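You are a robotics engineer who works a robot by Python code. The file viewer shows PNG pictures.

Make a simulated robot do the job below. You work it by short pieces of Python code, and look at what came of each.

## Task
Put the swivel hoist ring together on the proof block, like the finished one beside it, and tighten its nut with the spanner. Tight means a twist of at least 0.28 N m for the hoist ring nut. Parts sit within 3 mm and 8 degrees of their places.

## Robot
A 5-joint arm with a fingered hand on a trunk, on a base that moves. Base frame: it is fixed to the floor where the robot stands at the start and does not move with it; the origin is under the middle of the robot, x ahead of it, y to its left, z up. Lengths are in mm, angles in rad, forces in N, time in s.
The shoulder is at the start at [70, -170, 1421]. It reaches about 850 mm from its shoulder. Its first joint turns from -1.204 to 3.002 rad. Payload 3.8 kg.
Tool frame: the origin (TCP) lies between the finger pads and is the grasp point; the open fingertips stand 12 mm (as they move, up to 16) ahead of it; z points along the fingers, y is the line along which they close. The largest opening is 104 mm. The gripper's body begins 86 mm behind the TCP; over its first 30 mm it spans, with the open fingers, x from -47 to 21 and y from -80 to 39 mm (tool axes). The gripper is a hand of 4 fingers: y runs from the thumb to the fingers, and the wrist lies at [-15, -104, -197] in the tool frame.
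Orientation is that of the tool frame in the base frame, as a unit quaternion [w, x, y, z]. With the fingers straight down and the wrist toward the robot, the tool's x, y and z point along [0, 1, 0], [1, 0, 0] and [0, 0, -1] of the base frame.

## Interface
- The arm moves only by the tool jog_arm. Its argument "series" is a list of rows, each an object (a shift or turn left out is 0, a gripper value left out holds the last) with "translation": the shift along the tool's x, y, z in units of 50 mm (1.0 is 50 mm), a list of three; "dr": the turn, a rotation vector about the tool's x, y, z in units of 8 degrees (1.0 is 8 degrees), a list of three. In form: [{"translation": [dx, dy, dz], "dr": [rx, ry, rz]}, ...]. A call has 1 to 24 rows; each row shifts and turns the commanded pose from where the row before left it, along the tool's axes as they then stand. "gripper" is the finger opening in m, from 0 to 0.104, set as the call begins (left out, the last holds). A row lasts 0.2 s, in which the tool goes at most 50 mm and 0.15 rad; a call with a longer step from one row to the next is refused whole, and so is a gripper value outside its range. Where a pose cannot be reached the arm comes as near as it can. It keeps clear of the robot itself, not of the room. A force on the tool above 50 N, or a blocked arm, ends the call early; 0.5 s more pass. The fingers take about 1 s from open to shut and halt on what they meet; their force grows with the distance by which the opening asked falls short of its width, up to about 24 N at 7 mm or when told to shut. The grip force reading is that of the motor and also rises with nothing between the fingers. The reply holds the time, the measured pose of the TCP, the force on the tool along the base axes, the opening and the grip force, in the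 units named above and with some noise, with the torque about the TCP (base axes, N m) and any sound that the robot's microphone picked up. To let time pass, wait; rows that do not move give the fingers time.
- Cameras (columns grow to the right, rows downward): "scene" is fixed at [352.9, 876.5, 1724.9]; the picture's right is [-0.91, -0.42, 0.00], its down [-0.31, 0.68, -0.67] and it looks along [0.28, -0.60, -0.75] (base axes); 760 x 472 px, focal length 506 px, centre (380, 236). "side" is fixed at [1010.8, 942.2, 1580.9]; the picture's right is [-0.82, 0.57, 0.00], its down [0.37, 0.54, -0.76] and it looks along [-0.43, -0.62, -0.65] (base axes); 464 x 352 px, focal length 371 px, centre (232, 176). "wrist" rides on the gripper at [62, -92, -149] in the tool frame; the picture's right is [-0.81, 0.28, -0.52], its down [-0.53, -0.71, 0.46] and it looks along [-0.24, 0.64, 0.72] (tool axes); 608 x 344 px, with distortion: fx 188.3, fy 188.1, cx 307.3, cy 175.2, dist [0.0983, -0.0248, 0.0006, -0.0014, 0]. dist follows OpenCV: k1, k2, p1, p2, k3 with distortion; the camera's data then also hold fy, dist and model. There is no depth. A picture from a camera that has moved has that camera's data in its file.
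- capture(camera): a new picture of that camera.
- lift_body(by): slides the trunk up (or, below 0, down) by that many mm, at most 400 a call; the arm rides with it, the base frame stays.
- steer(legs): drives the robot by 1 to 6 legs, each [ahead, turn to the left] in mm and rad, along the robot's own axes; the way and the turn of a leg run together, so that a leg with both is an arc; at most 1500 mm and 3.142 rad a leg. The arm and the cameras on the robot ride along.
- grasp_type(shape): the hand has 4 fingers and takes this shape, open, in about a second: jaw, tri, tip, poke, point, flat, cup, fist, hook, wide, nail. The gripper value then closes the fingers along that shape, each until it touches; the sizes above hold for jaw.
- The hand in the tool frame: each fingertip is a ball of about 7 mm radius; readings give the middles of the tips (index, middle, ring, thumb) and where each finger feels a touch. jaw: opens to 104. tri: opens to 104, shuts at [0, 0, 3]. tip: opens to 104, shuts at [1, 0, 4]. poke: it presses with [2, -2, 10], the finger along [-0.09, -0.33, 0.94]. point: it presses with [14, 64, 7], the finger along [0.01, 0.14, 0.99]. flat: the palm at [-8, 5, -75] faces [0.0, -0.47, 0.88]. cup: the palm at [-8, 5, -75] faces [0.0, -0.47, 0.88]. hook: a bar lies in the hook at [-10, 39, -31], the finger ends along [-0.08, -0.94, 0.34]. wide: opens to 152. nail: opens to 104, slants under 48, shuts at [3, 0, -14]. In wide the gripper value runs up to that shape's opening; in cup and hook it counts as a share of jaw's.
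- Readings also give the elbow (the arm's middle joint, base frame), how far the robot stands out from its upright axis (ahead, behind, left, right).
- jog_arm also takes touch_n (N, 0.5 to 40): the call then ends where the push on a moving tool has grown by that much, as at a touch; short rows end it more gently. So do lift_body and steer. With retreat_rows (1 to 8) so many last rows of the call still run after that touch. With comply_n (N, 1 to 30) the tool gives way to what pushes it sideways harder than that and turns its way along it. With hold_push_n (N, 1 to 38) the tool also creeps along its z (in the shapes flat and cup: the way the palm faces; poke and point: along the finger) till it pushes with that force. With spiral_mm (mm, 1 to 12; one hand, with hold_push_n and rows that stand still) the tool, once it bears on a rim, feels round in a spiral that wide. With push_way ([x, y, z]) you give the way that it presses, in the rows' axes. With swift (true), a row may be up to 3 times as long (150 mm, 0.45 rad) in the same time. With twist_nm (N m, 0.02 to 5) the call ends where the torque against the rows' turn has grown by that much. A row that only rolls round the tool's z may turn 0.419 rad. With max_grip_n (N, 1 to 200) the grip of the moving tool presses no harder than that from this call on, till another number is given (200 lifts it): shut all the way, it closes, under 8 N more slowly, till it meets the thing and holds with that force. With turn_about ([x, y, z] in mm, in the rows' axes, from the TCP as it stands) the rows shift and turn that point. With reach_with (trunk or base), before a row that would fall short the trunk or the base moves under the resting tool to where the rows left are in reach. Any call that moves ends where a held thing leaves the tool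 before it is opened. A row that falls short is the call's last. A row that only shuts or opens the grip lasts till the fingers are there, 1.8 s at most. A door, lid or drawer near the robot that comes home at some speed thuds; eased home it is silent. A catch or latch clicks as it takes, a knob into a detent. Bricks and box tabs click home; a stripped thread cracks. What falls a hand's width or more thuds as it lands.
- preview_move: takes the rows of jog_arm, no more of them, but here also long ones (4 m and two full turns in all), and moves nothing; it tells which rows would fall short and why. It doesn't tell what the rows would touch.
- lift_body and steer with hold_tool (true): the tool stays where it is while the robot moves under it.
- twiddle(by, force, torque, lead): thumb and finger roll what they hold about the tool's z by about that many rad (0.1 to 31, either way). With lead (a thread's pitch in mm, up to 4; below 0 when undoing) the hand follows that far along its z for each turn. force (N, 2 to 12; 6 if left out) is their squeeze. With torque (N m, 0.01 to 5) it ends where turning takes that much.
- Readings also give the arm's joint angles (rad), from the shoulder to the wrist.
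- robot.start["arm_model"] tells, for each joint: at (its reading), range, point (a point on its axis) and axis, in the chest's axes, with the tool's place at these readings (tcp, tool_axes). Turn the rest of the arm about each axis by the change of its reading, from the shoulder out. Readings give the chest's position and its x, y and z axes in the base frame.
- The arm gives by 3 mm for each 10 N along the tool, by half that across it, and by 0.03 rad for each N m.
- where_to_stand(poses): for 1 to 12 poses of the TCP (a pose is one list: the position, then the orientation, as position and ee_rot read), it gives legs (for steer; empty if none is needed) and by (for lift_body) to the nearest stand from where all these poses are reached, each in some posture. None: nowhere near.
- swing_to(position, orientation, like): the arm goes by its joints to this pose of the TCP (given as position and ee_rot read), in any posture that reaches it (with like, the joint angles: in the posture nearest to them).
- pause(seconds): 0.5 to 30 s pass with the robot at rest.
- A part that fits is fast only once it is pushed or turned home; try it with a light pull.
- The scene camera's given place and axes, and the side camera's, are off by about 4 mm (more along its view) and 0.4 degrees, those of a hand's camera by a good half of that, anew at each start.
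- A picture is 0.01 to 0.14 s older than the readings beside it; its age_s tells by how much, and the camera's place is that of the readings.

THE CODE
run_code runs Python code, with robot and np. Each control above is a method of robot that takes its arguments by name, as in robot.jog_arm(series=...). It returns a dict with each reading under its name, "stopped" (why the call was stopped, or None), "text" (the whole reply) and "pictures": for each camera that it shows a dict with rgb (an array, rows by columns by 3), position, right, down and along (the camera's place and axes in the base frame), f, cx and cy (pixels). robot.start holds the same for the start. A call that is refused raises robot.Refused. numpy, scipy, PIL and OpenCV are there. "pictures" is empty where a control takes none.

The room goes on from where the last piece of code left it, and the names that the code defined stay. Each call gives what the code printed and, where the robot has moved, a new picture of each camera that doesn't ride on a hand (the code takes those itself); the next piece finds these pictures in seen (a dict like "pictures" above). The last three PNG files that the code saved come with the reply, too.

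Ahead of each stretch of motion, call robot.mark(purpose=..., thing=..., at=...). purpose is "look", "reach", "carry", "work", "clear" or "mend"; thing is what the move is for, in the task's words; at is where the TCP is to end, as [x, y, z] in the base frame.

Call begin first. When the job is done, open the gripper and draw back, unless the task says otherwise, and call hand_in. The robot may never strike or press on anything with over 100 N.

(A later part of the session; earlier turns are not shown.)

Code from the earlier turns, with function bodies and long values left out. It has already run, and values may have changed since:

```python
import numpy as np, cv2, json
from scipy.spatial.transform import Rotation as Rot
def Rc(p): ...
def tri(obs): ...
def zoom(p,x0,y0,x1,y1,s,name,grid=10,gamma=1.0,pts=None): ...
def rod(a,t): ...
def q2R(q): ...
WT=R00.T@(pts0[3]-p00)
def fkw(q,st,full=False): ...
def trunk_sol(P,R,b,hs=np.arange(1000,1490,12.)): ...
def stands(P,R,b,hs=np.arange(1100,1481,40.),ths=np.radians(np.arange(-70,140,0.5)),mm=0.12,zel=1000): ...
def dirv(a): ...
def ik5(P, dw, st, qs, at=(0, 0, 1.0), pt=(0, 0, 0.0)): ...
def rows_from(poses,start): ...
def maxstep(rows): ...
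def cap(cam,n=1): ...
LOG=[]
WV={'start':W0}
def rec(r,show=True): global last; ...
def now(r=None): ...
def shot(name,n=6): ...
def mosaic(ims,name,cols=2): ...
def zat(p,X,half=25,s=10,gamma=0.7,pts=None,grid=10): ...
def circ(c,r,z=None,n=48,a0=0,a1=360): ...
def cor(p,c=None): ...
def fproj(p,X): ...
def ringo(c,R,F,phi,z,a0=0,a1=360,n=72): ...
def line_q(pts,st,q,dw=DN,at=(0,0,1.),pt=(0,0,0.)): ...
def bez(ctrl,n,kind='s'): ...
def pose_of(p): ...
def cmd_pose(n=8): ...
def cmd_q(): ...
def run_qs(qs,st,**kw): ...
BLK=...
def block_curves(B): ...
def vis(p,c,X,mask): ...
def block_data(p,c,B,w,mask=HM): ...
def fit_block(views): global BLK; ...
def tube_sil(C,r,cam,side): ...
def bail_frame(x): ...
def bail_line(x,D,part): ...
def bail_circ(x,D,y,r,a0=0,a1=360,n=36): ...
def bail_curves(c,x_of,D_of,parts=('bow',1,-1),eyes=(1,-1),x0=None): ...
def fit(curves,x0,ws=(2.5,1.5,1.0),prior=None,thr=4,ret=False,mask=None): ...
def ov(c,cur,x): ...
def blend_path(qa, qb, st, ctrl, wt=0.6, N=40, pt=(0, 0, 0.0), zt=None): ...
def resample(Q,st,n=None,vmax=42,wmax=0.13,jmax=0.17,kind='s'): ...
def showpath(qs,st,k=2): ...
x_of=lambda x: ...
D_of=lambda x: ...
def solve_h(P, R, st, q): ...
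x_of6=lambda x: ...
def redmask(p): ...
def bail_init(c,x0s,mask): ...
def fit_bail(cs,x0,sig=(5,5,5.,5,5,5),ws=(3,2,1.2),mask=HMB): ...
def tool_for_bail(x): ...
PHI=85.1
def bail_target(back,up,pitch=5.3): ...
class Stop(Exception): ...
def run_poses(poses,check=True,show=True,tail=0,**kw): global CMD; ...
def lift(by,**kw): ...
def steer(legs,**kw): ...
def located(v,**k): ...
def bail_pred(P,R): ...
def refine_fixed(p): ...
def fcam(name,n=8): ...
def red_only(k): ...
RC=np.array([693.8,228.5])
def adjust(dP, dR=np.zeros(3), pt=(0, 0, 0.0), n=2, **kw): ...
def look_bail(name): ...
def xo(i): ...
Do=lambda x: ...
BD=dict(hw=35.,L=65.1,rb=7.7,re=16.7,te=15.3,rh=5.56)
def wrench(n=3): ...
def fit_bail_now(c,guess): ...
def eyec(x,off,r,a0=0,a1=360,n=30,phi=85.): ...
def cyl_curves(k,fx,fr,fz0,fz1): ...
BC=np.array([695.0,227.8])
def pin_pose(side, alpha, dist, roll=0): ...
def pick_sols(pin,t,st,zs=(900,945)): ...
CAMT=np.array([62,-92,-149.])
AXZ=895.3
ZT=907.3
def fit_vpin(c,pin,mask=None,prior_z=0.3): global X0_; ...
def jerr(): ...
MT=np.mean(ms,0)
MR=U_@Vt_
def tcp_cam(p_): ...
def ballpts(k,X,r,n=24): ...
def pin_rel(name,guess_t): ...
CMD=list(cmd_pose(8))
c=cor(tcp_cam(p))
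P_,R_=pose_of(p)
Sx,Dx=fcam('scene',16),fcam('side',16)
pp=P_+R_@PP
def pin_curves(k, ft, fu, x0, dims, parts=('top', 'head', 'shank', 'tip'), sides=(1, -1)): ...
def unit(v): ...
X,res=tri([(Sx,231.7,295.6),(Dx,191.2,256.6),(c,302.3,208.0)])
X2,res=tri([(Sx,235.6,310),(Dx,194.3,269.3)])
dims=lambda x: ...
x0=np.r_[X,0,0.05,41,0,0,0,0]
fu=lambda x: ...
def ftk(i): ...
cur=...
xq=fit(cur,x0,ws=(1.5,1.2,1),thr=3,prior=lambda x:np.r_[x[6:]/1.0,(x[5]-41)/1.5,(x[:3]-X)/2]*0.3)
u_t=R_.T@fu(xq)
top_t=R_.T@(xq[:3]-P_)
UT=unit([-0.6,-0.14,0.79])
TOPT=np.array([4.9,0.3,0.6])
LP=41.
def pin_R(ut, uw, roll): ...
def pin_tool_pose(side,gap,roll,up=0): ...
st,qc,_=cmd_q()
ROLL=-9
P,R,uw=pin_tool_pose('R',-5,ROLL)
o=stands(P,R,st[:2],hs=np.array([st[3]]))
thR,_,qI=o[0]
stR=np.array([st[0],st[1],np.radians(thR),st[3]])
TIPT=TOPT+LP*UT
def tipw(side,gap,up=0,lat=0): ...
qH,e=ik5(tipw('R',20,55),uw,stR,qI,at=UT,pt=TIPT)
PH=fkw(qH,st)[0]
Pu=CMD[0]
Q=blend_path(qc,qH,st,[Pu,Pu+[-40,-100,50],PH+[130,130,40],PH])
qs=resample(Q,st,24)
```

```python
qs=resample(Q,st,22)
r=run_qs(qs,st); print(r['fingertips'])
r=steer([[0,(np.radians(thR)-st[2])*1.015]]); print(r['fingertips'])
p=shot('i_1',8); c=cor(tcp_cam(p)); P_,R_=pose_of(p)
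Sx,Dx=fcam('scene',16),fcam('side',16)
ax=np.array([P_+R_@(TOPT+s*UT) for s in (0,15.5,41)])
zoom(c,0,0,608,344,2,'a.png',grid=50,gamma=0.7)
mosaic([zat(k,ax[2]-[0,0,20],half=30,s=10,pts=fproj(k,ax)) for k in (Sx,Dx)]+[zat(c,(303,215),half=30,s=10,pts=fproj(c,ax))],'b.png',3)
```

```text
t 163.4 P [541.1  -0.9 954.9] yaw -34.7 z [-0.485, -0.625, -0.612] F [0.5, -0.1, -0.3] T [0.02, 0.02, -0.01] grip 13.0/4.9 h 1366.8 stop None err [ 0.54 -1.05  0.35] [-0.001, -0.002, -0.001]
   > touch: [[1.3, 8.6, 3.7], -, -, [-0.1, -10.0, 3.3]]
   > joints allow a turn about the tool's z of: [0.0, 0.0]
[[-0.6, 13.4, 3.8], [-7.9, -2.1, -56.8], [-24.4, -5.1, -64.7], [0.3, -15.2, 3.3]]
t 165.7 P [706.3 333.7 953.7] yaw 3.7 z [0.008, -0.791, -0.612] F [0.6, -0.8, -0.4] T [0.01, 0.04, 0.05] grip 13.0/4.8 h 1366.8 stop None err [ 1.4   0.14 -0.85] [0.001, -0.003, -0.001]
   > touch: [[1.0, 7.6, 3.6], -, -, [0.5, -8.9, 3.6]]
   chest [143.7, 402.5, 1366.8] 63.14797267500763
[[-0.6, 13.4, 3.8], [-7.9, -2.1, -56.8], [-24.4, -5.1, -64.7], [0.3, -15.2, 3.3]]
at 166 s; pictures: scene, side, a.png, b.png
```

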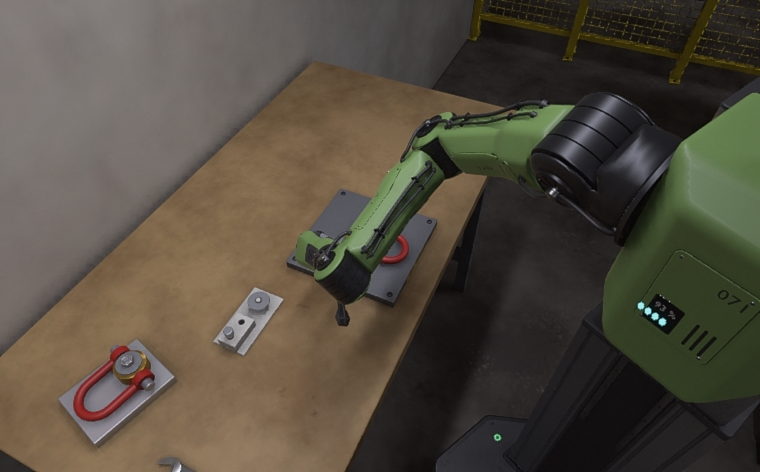

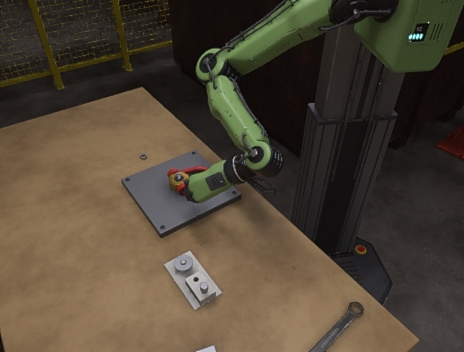

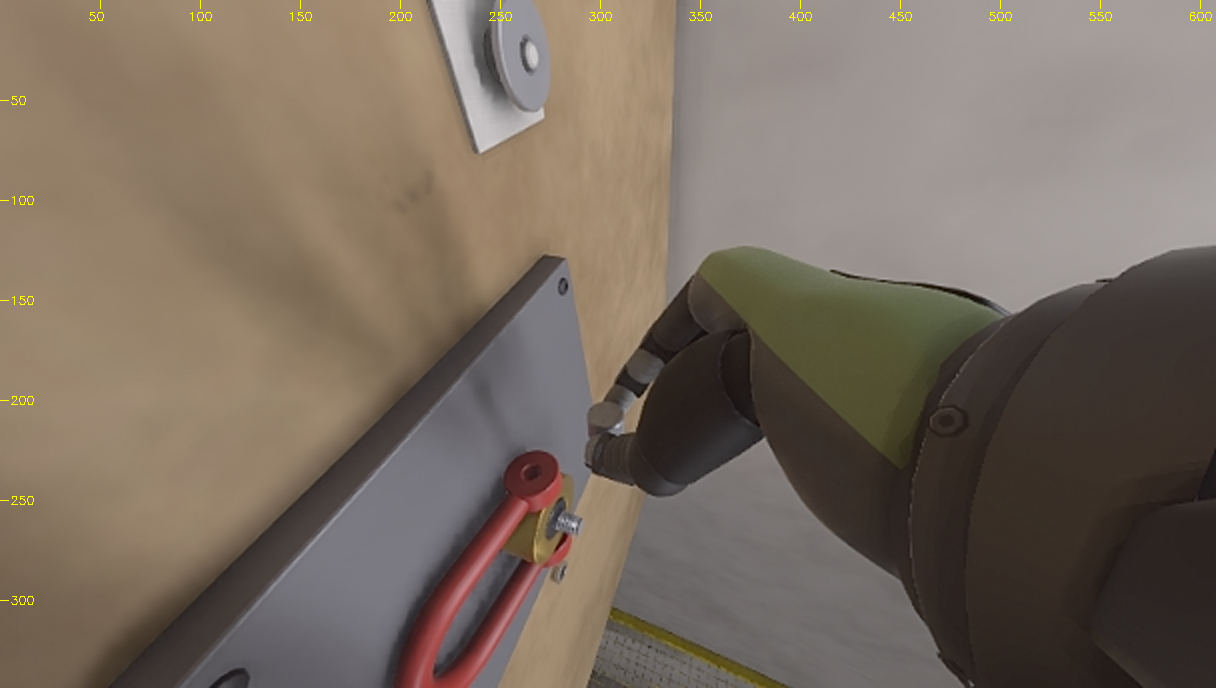

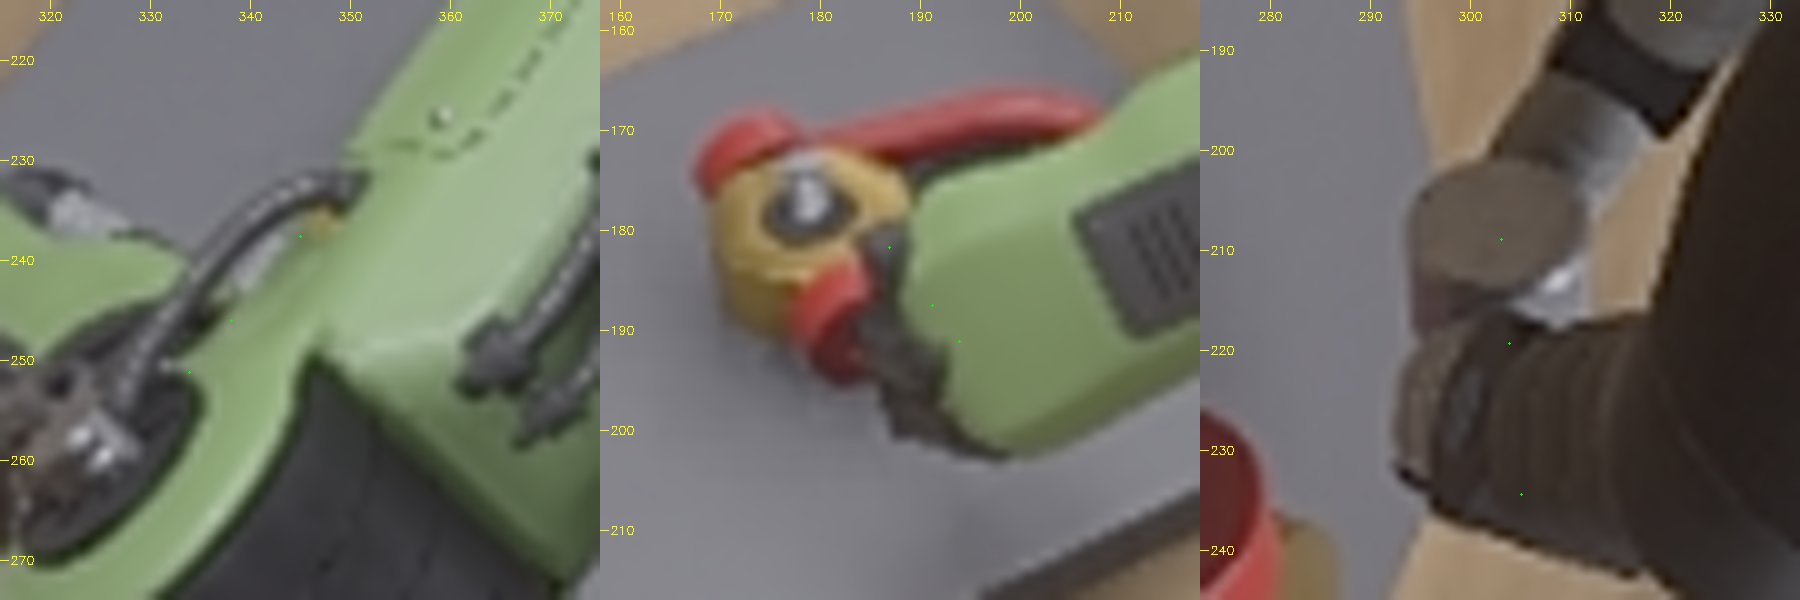

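```python
def hand_cam(p):
    # the wrist camera in the tool frame
    o=dict(p); o['position']=MT.copy(); o['right'],o['down'],o['along']=MR.T; return cor(o)
hc=[hand_cam(WV[v]) for v in ('p_10','i_1')]
ft=lambda x:x[:3]; fu=lambda x:unit([x[3],x[4],0.79]); dims=lambda x:(x[5],15.5,5,41)
x0=np.r_[TOPT,-0.6,-0.14,9]
def head_curves(k):
    cam=k['position']
    def basis(x):
        u=fu(x); v=cam-ft(x); e1=v-(v@u)*u; e1/=np.linalg.norm(e1); return u,e1,np.cross(u,e1)
    def arc(x,s,r,a0,a1,n=16):
        u,e1,e2=basis(x); a=np.radians(np.linspace(a0,a1,n)); return ft(x)+s*u+r*(np.cos(a)[:,None]*e1+np.sin(a)[:,None]*e2)
    def ln(x,s0,s1,sg,n=10):
        u,e1,e2=basis(x); return ft(x)+np.linspace(s0,s1,n)[:,None]*u+sg*x[5]*e2
    return [(k,lambda x:arc(x,0.5,x[5]-0.4,95,265,24)),(k,lambda x:arc(x,0,x[6],-70,70,16)),(k,lambda x:ln(x,2,12,1)),(k,lambda x:ln(x,2,12,-1))]
cur=head_curves(hc[0])+head_curves(hc[1]); x0=np.r_[x0,8]
def pr(x):
    u=fu(x); d=np.array([0.6,-0.7,3.5])-x[:3]; d-=(d@u)*u
    return np.r_[d/0.8,(x[5]-9)/0.2,(x[6]-8)/0.3,(x[3]+0.6)/0.1,(x[4]+0.14)/0.1]*0.3
xh=fit(cur,x0,ws=(1.5,1.2,1),thr=3,prior=pr); print(fu(xh))
HMT=np.zeros((344,608),np.uint8)
cv2.fillPoly(HMT,[np.array([(608,115),(560,122),(500,145),(420,128),(370,115),(345,130),(320,160),(300,195),(289,205),(288,235),(300,245),(335,254),(385,222),(440,290),(470,344),(608,344)],np.int32)],1)
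c=located('i_1',mask=HMT); print(c['position']-cor(tcp_cam(WV['i_1']))['position'])
x0=np.r_[BC,AXZ,PHI,5.2,0]
xv,cur2=fit_bail([c],x0,sig=(3,3,1,3,0.3,0.3),mask=HMT)
mosaic([zat(k,(303,211),half=14,s=20,pts=ov(k,cur,xh)) for k in hc],'b.png',2)
zoom(c,230,205,320,305,10,'a.png',gamma=0.7,pts=np.vstack([ov(c,cur2,xv),fproj(c,ringo(RC,27.8,25.8,PHI,ZT)),fproj(c,circ([*RC,927.5],4.9))]))
zoom(c,0,0,608,344,2,'c.png',grid=50,gamma=0.7,pts=np.vstack([fproj(c,X)[vis(0,c,X,HMT)] for X in block_curves(BLK)]))
```

```text
fit [ 7.02  0.02 -1.96 -0.59 -0.1   8.82  8.6 ] n 110 med 0.14
[-0.59 -0.1   0.8 ]
i_1 shift [-0.79  2.1  -1.14] turn [ 2.27 -2.07 -3.21] n [57, 38, 34, 0, 20, 0, 3, 0] med 0.14
[ 0.87  1.87 -0.86]
fit [696.35 227.8  895.18  84.64   5.34  -0.04] n 221 med 0.16
at 166 s; pictures: b.png, a.png, c.png
```

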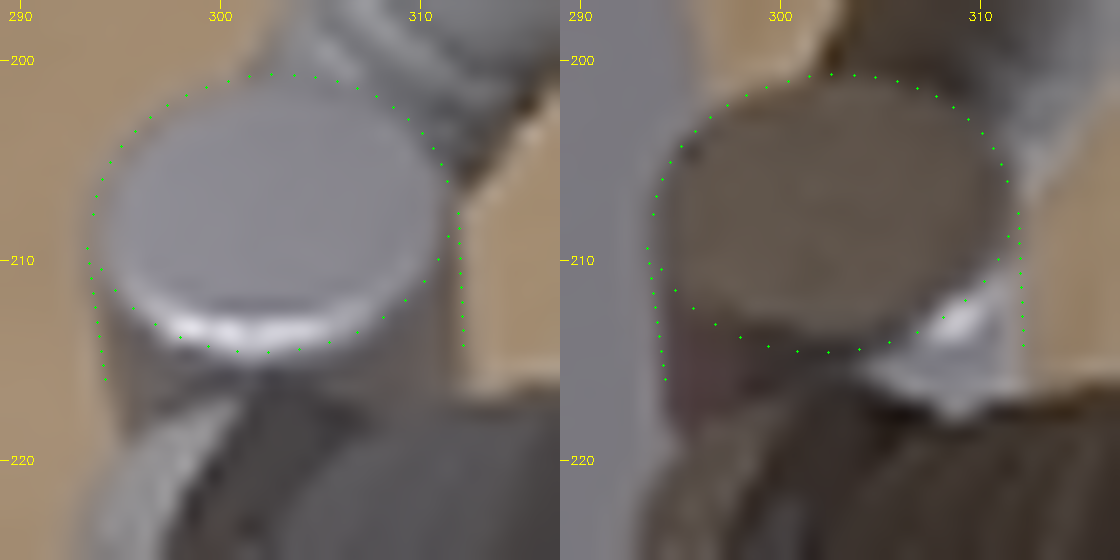

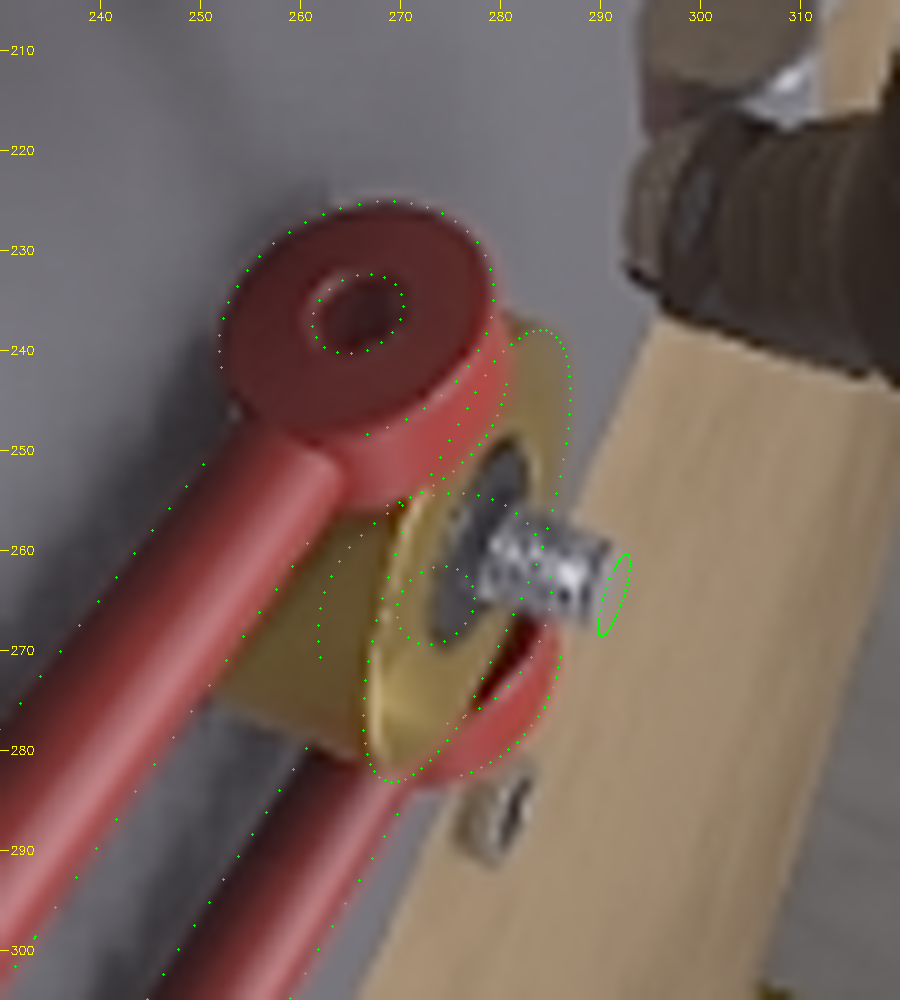

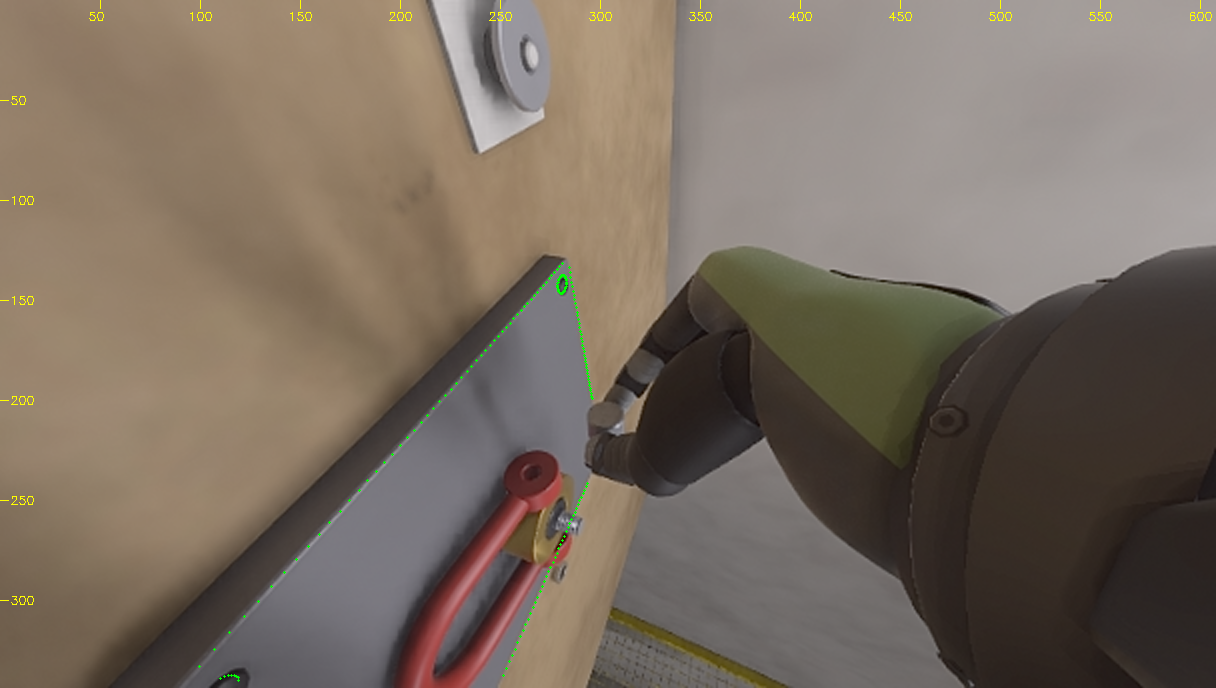

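```python
import inspect
from PIL import Image
p=shot('i_2',6)
Image.fromarray(np.clip(p['rgb'],0,255).astype(np.uint8)).resize((1216,688),Image.LANCZOS).save('a.png')
s=cap('scene',4); d=cap('side',4)
Image.fromarray(np.clip(s['rgb'],0,255).astype(np.uint8)).resize((1520,944),Image.LANCZOS).save('b.png')
Image.fromarray(np.clip(d['rgb'],0,255).astype(np.uint8)).resize((1392,1056),Image.LANCZOS).save('c.png')
```

```text
at 166 s; pictures: a.png, b.png, c.png
```

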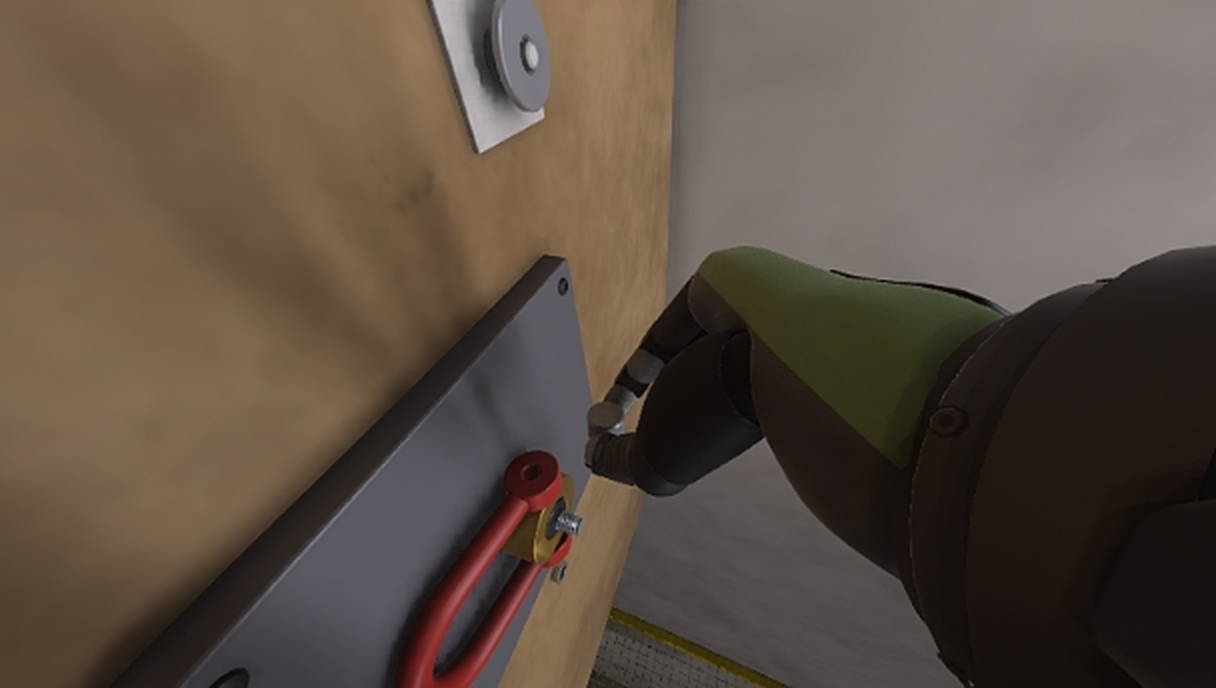

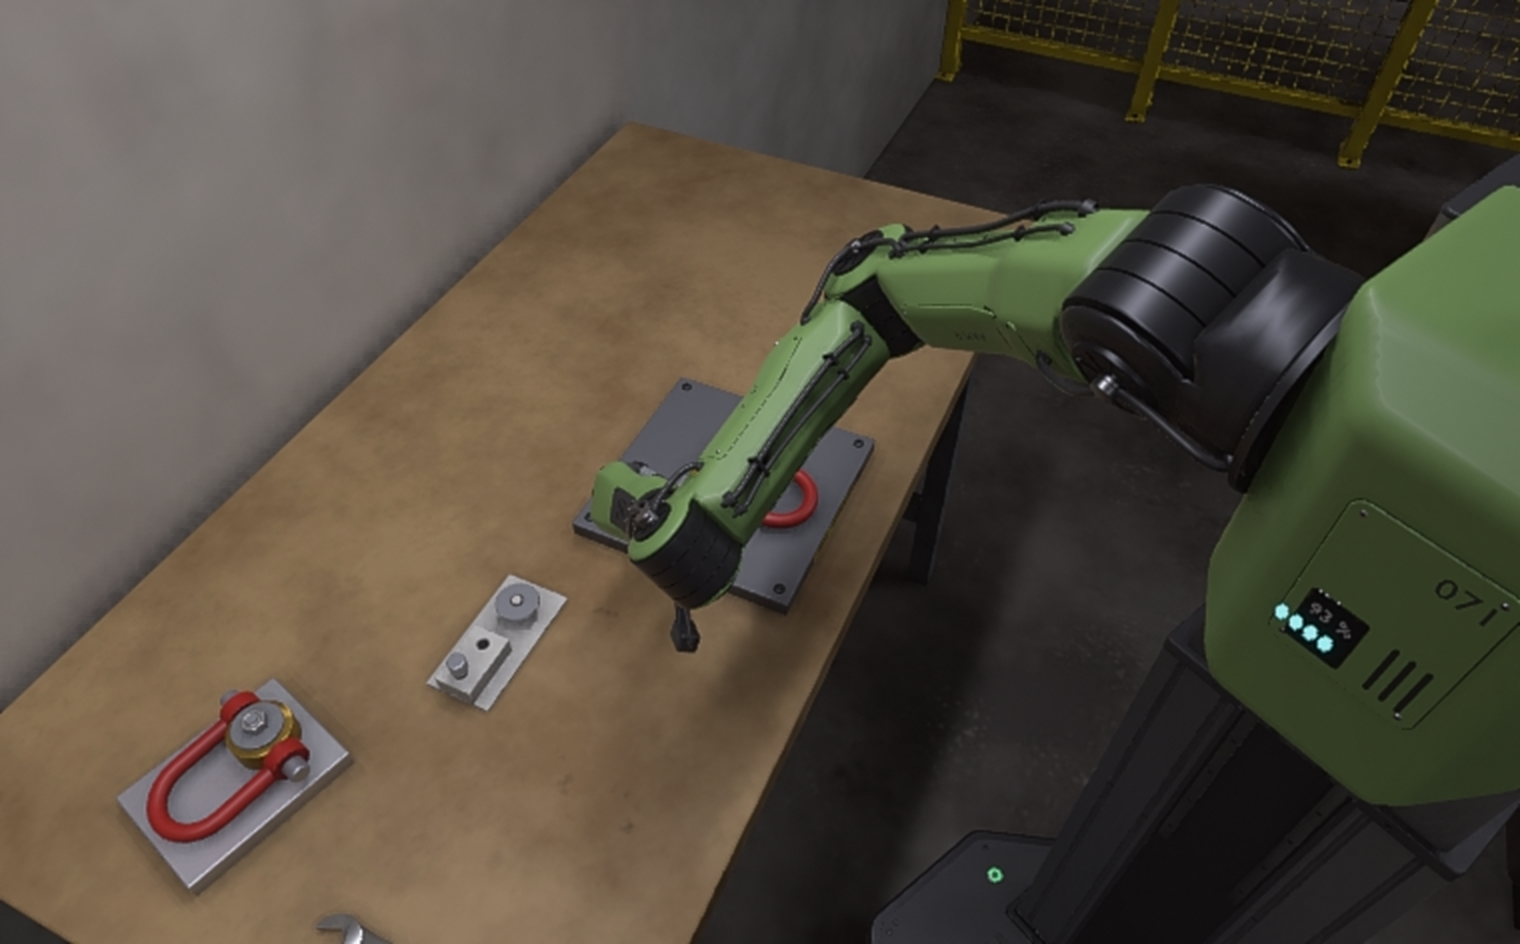

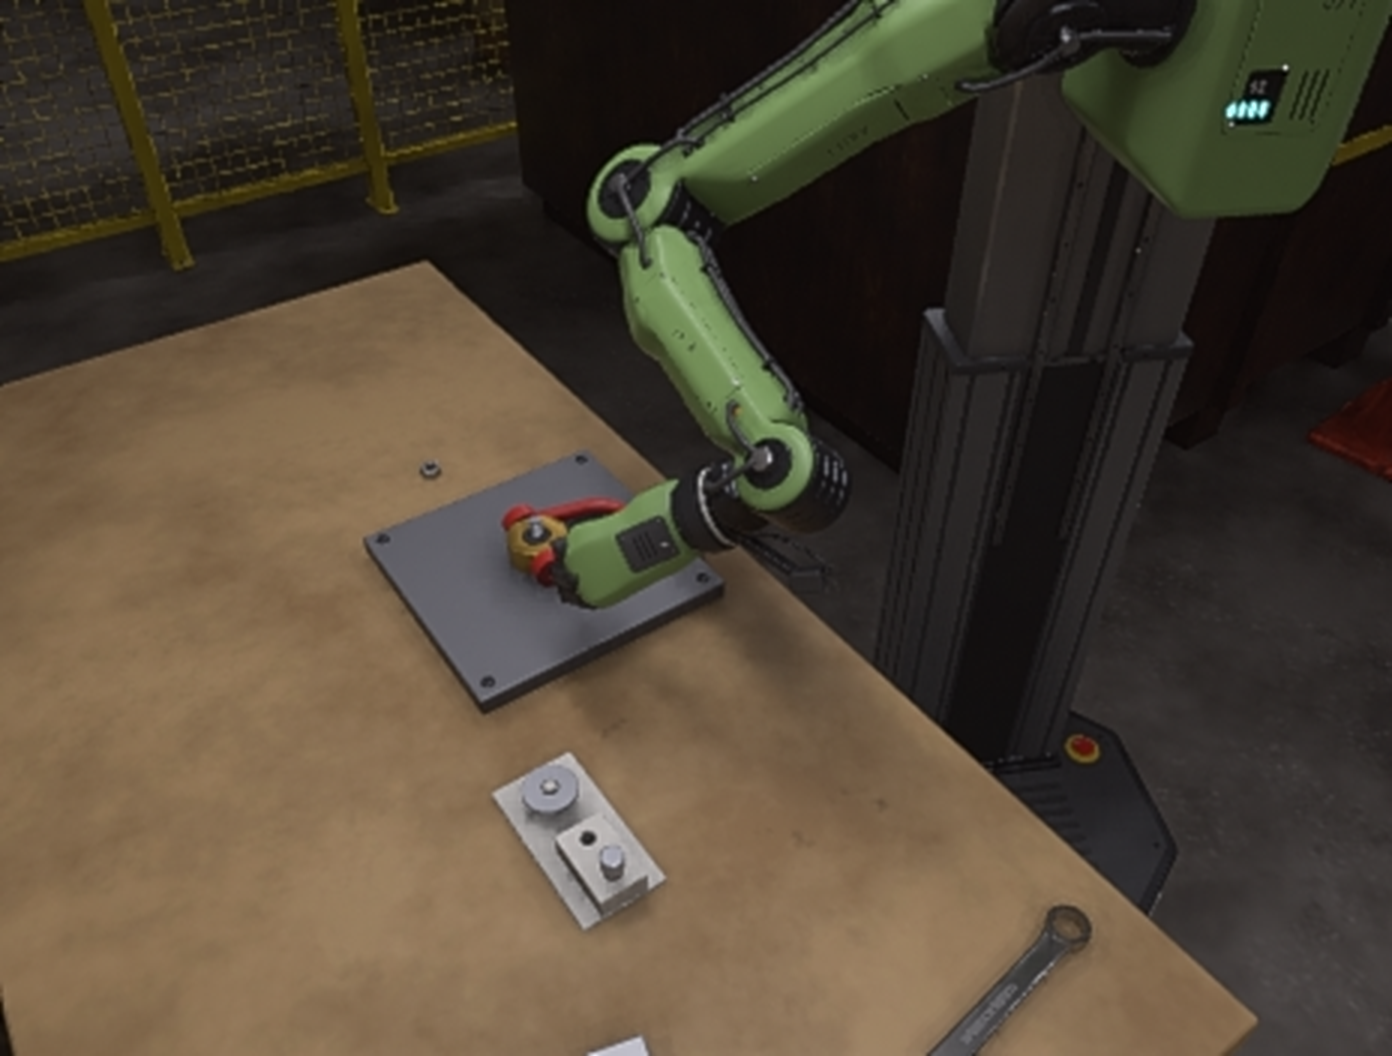

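```python
UT=unit(np.array([-0.595,-0.11,0.795])); PINCH=np.array([0.6,-0.7,3.5]); TIPT=PINCH+36*UT; TOPT=PINCH-5*UT
CMD=list(cmd_pose(8))
st,qc,res=cmd_q(); P,R=fkw(qc,st); print(res, 'tip now',P+R@TIPT,'dir',R@UT,-dirv(PHI))
tip0=P+R@TIPT
off=np.array([0.4,0.9,-0.4])
pts=bez([tip0,tipw('R',12,25)-off,tipw('R',9,0)-off],6)
qs=line_q(pts,st,qc,-dirv(PHI),UT,TIPT); showpath(qs,st,1)
robot.mark(purpose='carry',thing='pin',at=[float(x) for x in fkw(qs[-1],st)[0]])
r=run_qs(qs,st)
p=shot('i_3',8)
c=located('i_3',mask=HMT); ct=cor(tcp_cam(p)); print('loc-tcp',c['position']-ct['position'])
Image.fromarray(zoom(p,230,160,370,290,8,None,gamma=0.7)).save('a.png')
```

```text
[ 0.02 -0.05  0.05  0.06  0.06 -0.01] tip now [703.64 295.97 951.73] dir [-0.05 -1.   -0.01] [-0.09 -1.   -0.  ]
  P [707. 331. 948.] z [-0.03 -0.8  -0.6 ] yaw 1 q [-0.44  0.92  1.93 -1.97  0.92] elb [ 539.  212. 1166.]
  P [706. 327. 938.] z [-0.04 -0.8  -0.6 ] yaw 1 q [-0.45  0.91  1.91 -1.94  0.91] elb [ 536.  211. 1164.]
  P [705. 323. 927.] z [-0.05 -0.79 -0.61] yaw 1 q [-0.45  0.89  1.88 -1.91  0.91] elb [ 531.  210. 1160.]
  P [704. 320. 915.] z [-0.06 -0.79 -0.61] yaw 1 q [-0.45  0.87  1.84 -1.87  0.89] elb [ 527.  210. 1155.]
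  P [703. 318. 905.] z [-0.08 -0.79 -0.61] yaw 2 q [-0.44  0.85  1.81 -1.84  0.88] elb [ 523.  212. 1151.]
  P [703. 317. 898.] z [-0.09 -0.79 -0.61] yaw 2 q [-0.44  0.84  1.79 -1.82  0.86] elb [ 521.  213. 1148.]
t 168.1 P [703.1 318.4 898.1] yaw 1.5 z [-0.087, -0.789, -0.608] F [-0.9, 0.7, -0.1] T [0.0, 0.03, -0.02] grip 13.0/4.9 h 1366.8 stop None err [-0.07  1.75 -0.06] [0.004, -0.001, -0.002]
   > touch: [[0.5, 8.1, 4.0], -, -, [0.1, -8.8, 2.9]]
   > joints allow a turn about the tool's z of: [0.0, 0.0]
i_3 shift [ 0.2   0.43 -1.22] turn [1.56 1.6  1.67] n [45, 9, 27, 0, 28, 0, 0, 0] med 0.3
loc-tcp [ 1.72 -0.95 -0.6 ]
at 168 s; pictures: scene, side, a.png
```

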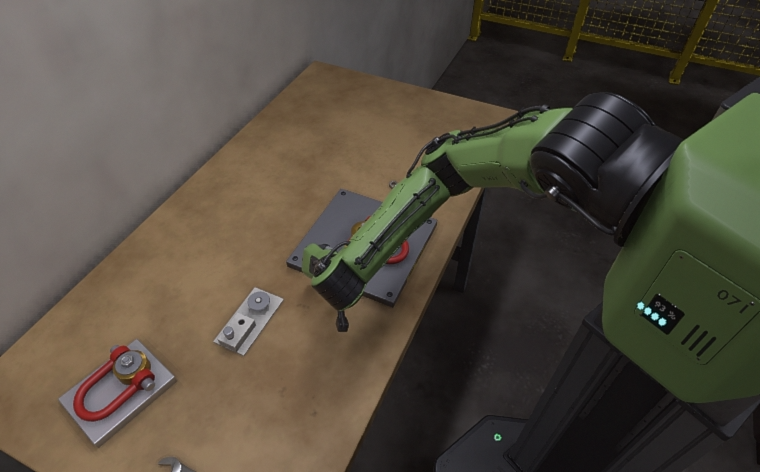

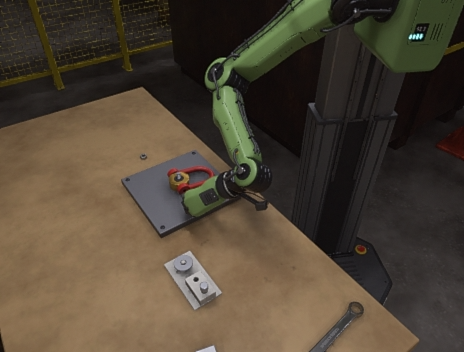

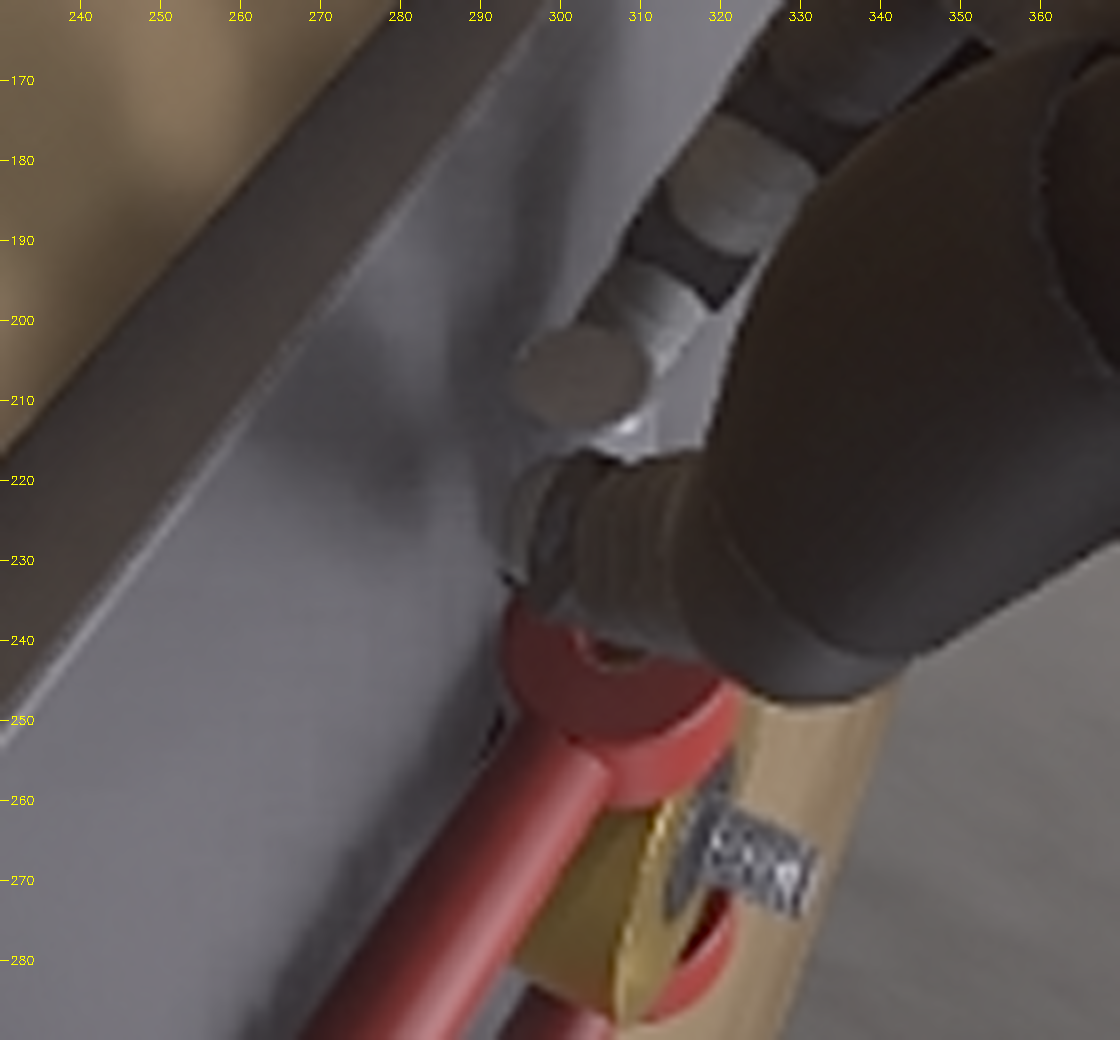

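```python
def tool_of(c,p):
    # tool pose that goes with a located camera
    ct=cor(tcp_cam(p)); P,R=pose_of(p)
    D=Rc(c).T@Rc(ct)
    return np.array(c['position'])+D@(P-ct['position']),D@R
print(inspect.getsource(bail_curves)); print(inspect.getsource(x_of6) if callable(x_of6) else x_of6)
for nm in ('i_1','i_3'):
    p=WV[nm]; c=located(nm,mask=HMT); Pt,Rt=tool_of(c,p); print(nm,'tool',Pt,'read',pose_of(p)[0],'tip',Pt+Rt@TIPT,Rt@UT)
c1=located('i_1',mask=HMT); c3=located('i_3',mask=HMT)
x0=np.array([695.5,227.8,895.3,84.7,0,0])
for cs in ([c1],[c3],[c1,c3]):
    x,cur=fit_bail(cs,x0,sig=(3,3,1,3,1,1),mask=HMT)
pts=ov(c3,cur,x)
Pt,Rt=tool_of(c3,WV['i_3'])
def ring_ax(C,u,r,n=30):
    a=unit(np.cross(u,[0,0,1.])); b=np.cross(u,a); t=np.linspace(0,2*np.pi,n)[:,None]; return C+r*(np.cos(t)*a+np.sin(t)*b)
u=Rt@UT
pts=np.vstack([pts,fproj(c3,ring_ax(Pt+Rt@TIPT,u,5)),fproj(c3,ring_ax(Pt+Rt@TOPT,u,8.5))])
Image.fromarray(zoom(c3,250,180,350,320,8,None,gamma=0.7,pts=pts)).save('a.png')
```

```text
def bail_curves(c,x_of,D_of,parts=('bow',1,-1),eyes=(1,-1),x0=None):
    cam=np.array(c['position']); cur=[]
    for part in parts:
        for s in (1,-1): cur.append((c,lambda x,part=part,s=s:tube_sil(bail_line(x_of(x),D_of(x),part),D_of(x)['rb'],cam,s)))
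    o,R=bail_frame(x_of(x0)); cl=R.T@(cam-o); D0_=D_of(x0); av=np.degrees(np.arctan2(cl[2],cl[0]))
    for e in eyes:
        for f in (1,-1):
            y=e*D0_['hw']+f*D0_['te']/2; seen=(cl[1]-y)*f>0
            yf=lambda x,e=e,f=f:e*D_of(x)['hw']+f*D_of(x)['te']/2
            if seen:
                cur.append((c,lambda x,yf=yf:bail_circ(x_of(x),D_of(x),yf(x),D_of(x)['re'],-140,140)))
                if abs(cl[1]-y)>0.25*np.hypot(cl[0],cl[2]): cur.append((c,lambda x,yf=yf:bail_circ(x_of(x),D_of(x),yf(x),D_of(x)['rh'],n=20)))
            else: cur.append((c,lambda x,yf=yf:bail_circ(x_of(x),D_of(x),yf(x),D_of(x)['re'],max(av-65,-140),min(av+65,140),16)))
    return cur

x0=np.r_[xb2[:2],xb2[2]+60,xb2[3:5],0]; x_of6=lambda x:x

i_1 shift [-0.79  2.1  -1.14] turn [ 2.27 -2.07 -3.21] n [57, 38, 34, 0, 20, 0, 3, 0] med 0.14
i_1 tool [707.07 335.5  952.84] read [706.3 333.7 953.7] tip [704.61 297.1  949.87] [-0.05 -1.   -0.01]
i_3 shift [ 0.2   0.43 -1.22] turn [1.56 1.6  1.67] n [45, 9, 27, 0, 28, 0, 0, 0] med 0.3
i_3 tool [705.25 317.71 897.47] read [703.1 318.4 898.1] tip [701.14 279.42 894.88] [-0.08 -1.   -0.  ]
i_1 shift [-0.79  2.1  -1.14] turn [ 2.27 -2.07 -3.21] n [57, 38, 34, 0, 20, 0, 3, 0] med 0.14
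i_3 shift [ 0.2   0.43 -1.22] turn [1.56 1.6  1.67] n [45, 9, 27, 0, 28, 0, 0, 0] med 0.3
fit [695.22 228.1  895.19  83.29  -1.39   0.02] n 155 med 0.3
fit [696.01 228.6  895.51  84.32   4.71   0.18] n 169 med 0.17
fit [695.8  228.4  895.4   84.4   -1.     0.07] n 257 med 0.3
at 168 s; pictures: a.png
```

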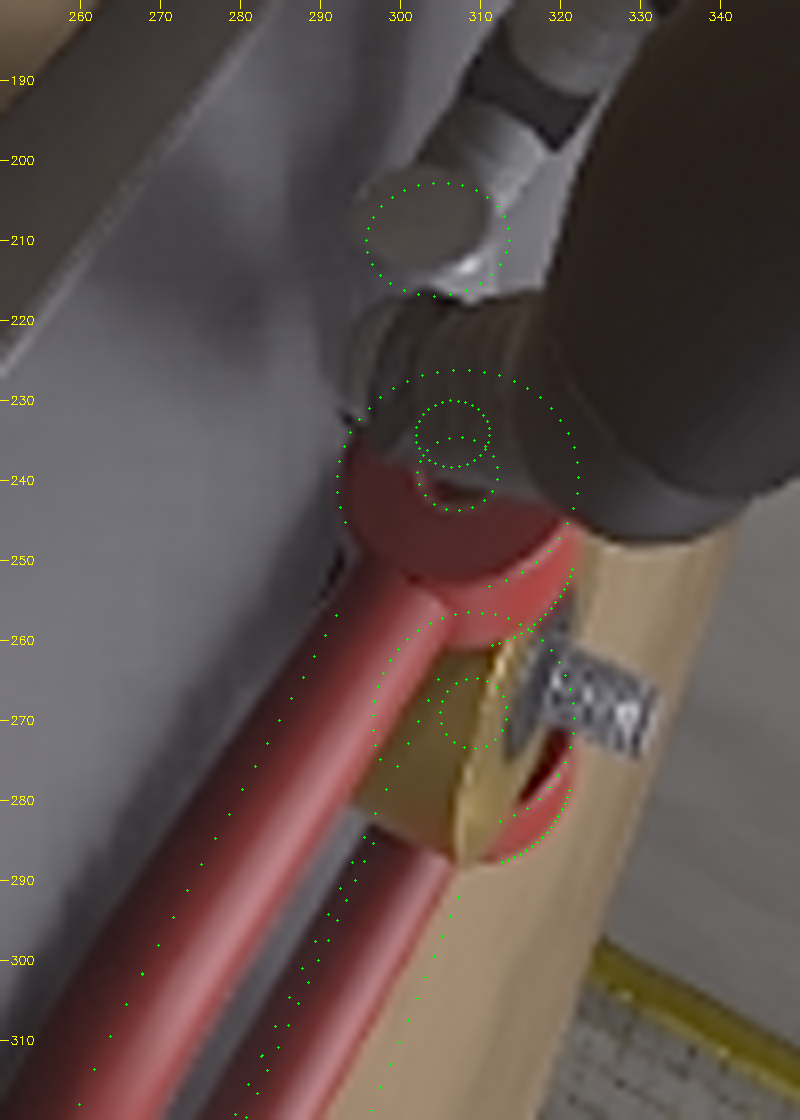

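```python
T=[];F=[]
for l in LOG[-40:]:
    t=l.get('touch')
    if l.get('shape')=='tip' and t and t[0] is not None and t[3] is not None and abs(l['gripper_force']-5)<1 and l['position'][2]>890:
        T.append([t[0],t[3]]); F.append([l['fingertips'][0],l['fingertips'][3]]); print(l['clock'],t[0],t[3],l['fingertips'][0],l['fingertips'][3])
print(np.mean(T,0),np.mean(F,0))
```

```text
156.7 [0.9, 8.5, 3.9] [0.4, -10.1, 3.3] [0.8, 12.5, 3.7] [0.3, -15.2, 3.3]
158.5 [0.8, 8.3, 4.0] [0.0, -9.7, 2.6] [-0.6, 13.4, 3.8] [0.3, -15.2, 3.3]
163.4 [1.3, 8.6, 3.7] [-0.1, -10.0, 3.3] [-0.6, 13.4, 3.8] [0.3, -15.2, 3.3]
165.7 [1.0, 7.6, 3.6] [0.5, -8.9, 3.6] [-0.6, 13.4, 3.8] [0.3, -15.2, 3.3]
168.1 [0.5, 8.1, 4.0] [0.1, -8.8, 2.9] [1.0, 12.8, 3.9] [0.3, -15.2, 3.3]
[[ 0.9   8.22  3.84]
 [ 0.18 -9.5   3.14]] [[  0.   13.1   3.8]
 [  0.3 -15.2   3.3]]
at 168 s; pictures: none, as the robot has not moved
```

```python
def head_axis(nm,u,g,pinch,rt=8.0):
    p=WV[nm]; c=cor(tcp_cam(p)); P,R=pose_of(p)
    lat=unit(np.array([0,1.,0])-u[1]*u); acr=np.cross(lat,u)
    ft=lambda x:P+R@(pinch-x[0]*u+x[1]*acr)
    cur=[(c,lambda x:ring_ax(ft(x),R@u,x[2],36))]
    x=fit(cur,[g[0],g[1],rt],ws=(2,1.2,0.8),thr=2,prior=lambda x:(x[2]-rt)/0.5)
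    return pinch-x[0]*u+x[1]*acr,x,ov(c,cur,x),c
PINCH=np.array([0.5,-0.8,3.5])
ims=[]
for nm in ('i_1','i_2','i_3'):
    top,x,pts,c=head_axis(nm,UT,(8,2),PINCH); print(top); ims.append(zoom(c,285,190,325,230,12,None,gamma=0.6,pts=pts))
Image.fromarray(np.hstack(ims)).save('a.png')
```

```text
fit [7.58 1.93 8.66] n 28 med 0.11
[ 6.56  0.04 -1.38]
fit [7.61 1.91 8.65] n 28 med 0.11
[ 6.56  0.04 -1.41]
fit [8.77 1.84 8.47] n 32 med 0.19
[ 7.2   0.17 -2.38]
at 168 s; pictures: a.png
```

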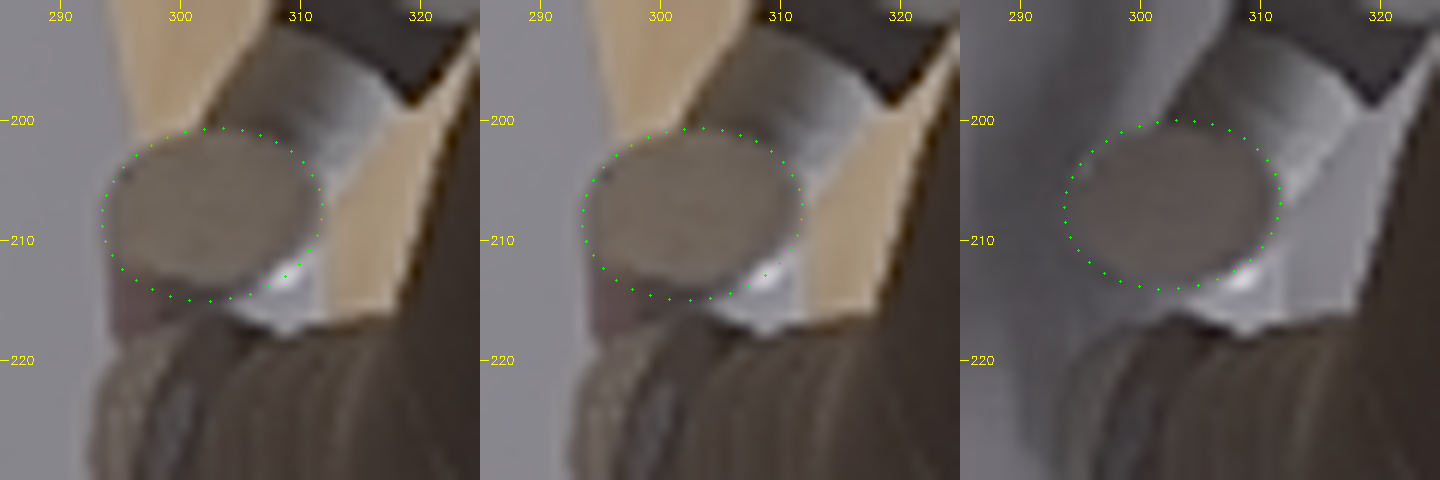

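```python
TOPT=np.array([6.9,0.1,-1.9]); TIPT=TOPT+41*UT
Pt,Rt=tool_of(c3,WV['i_3']); tip=Pt+Rt@TIPT; print('tip',tip,Rt@UT)
x3,cur=fit_bail([c3],np.array([695.5,227.8,895.3,84.7,0,0]),sig=(3,1,1,1,1,1),mask=HMT)
o,Rb=bail_frame(x3); hole=o+Rb@np.array([0,42.65,0]); print('hole',hole,Rb[:,1])
# the hole's visible mouth and the eye's rim alone
cur2=[(c3,lambda x:bail_circ(np.r_[x[0],x3[1],x[1],x3[3:]],BD,42.65,BD['re'],-140,140)),(c3,lambda x:bail_circ(np.r_[x[0],x3[1],x[1],x3[3:]],BD,42.65,6.2,n=30))]
x4=fit(cur2,[x3[0],x3[2]],ws=(1.5,1.0),mask=HMT,thr=3)
d=tip-hole; print('gap',d@dirv(PHI),'lat',d@dirv(PHI-90),'up',d[2])
st,qc,res=cmd_q(); P,R=fkw(qc,st); print('cmd tip',P+R@TIPT,'read tip',pose_of(WV['i_3'])[0]+pose_of(WV['i_3'])[1]@TIPT)
pts=np.vstack([ov(c3,cur2,x4)]+[fproj(c3,ring_ax(Pt+Rt@(TOPT+s*UT),Rt@UT,r)) for s,r in ((15,9),(41,5))])
Image.fromarray(zoom(c3,275,190,335,270,12,None,gamma=0.6,pts=pts)).save('a.png')
```

```text
tip [701.   282.59 893.12] [-0.08 -1.   -0.  ]
fit [696.04 228.05 895.39  84.47   4.8    0.14] n 168 med 0.17
hole [700.15 270.5  895.5 ] [0.1 1.  0. ]
fit [696.82 894.74] n 7 med 0.18
gap 12.112555151041496 lat -0.19485689548359378 up -2.3727256947578326
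cmd tip [698.8  281.72 893.74] read tip [698.74 283.3  893.73]
at 168 s; pictures: a.png
```

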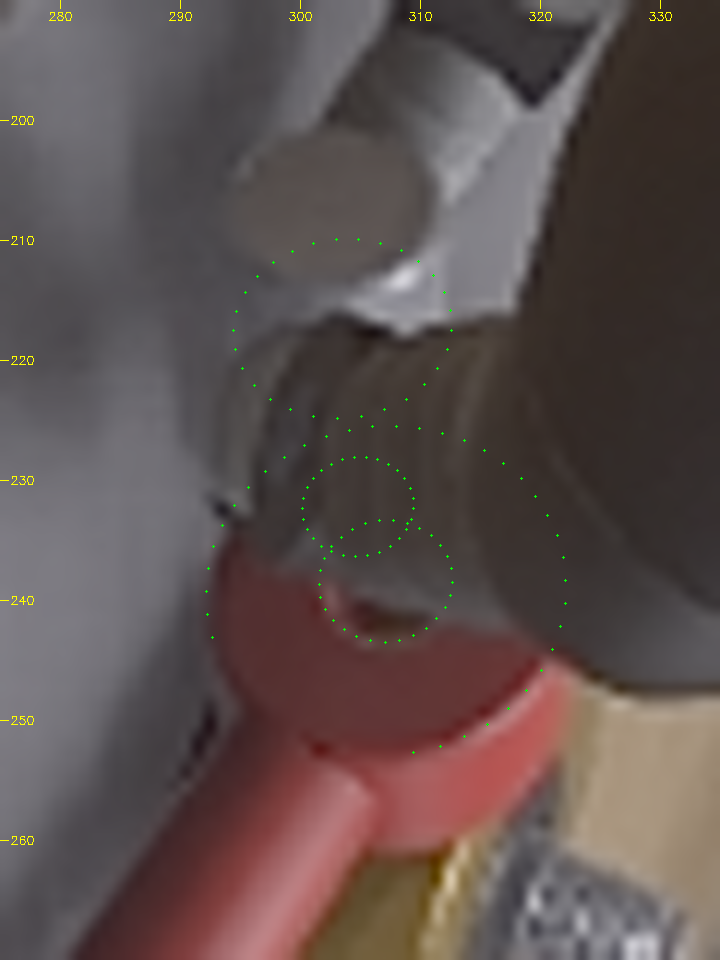

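```python
UW=-dirv(PHI); LAT=dirv(PHI-90)
st,qc,res=cmd_q(); P,R=fkw(qc,st); t0=P+R@TIPT
G0=t0+12.1*UW+np.array([0,0,2.1])-0.2*LAT   # commanded tip at the eye's mouth
pts=[G0-8*UW-np.array([0,0,0.6]),G0-4.5*UW]+[G0+s*UW for s in (-2,0,2,4,6,8.5,11)]
qs=line_q(pts,st,qc,UW,UT,TIPT)
robot.mark(purpose='carry',thing='pin',at=[float(x) for x in fkw(qs[-1],st)[0]+14*UW])
r=run_qs(qs,st,touch_n=3.0)
def tipnow():
    P,R=pose_of({'rd':last}) if False else (np.array(last['position']),q2R(last['ee_rot']))
    d=P+R@TIPT-G0; print('read tip: in %.1f lat %.1f up %.1f'%(d@UW,d@LAT,d[2]),end=' | ')
    d=CMD[0]+CMD[1]@TIPT-G0; print('cmd in %.1f lat %.1f up %.1f'%(d@UW,d@LAT,d[2]))
tipnow()
p=shot('i_4',8)
Image.fromarray(np.hstack([zoom(WV[n],265,180,345,290,8,None,gamma=0.6) for n in ('i_3','i_4')])).save('a.png')
```

```text
t 170.1 P [702.8 303.  901.4] yaw 1.7 z [-0.061, -0.792, -0.607] F [0.1, 1.4, 0.6] T [0.04, -0.01, 0.01] grip 11.3/4.8 h 1366.8 stop stopped in row 7: the force on the tool changed by as much as was asked; the commanded pose now lies on the row's line, as far along as the tool got err [1.19 0.68 0.8 ] [0.003, 0.002, 0.003]
   > touch: [[1.9, 7.7, 3.3], -, -, [0.9, -9.4, 4.1]]
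   > joints allow a turn about the tool's z of: [0.0, 0.0]
   > stopped in row 7: the force on the tool changed by as much as was asked; the commanded pose now lies on the row's line, as far along as the tool got
read tip: in 1.7 lat 1.3 up 1.2 | cmd in 2.5 lat 0.1 up 0.5
at 170 s; pictures: scene, side, a.png
```

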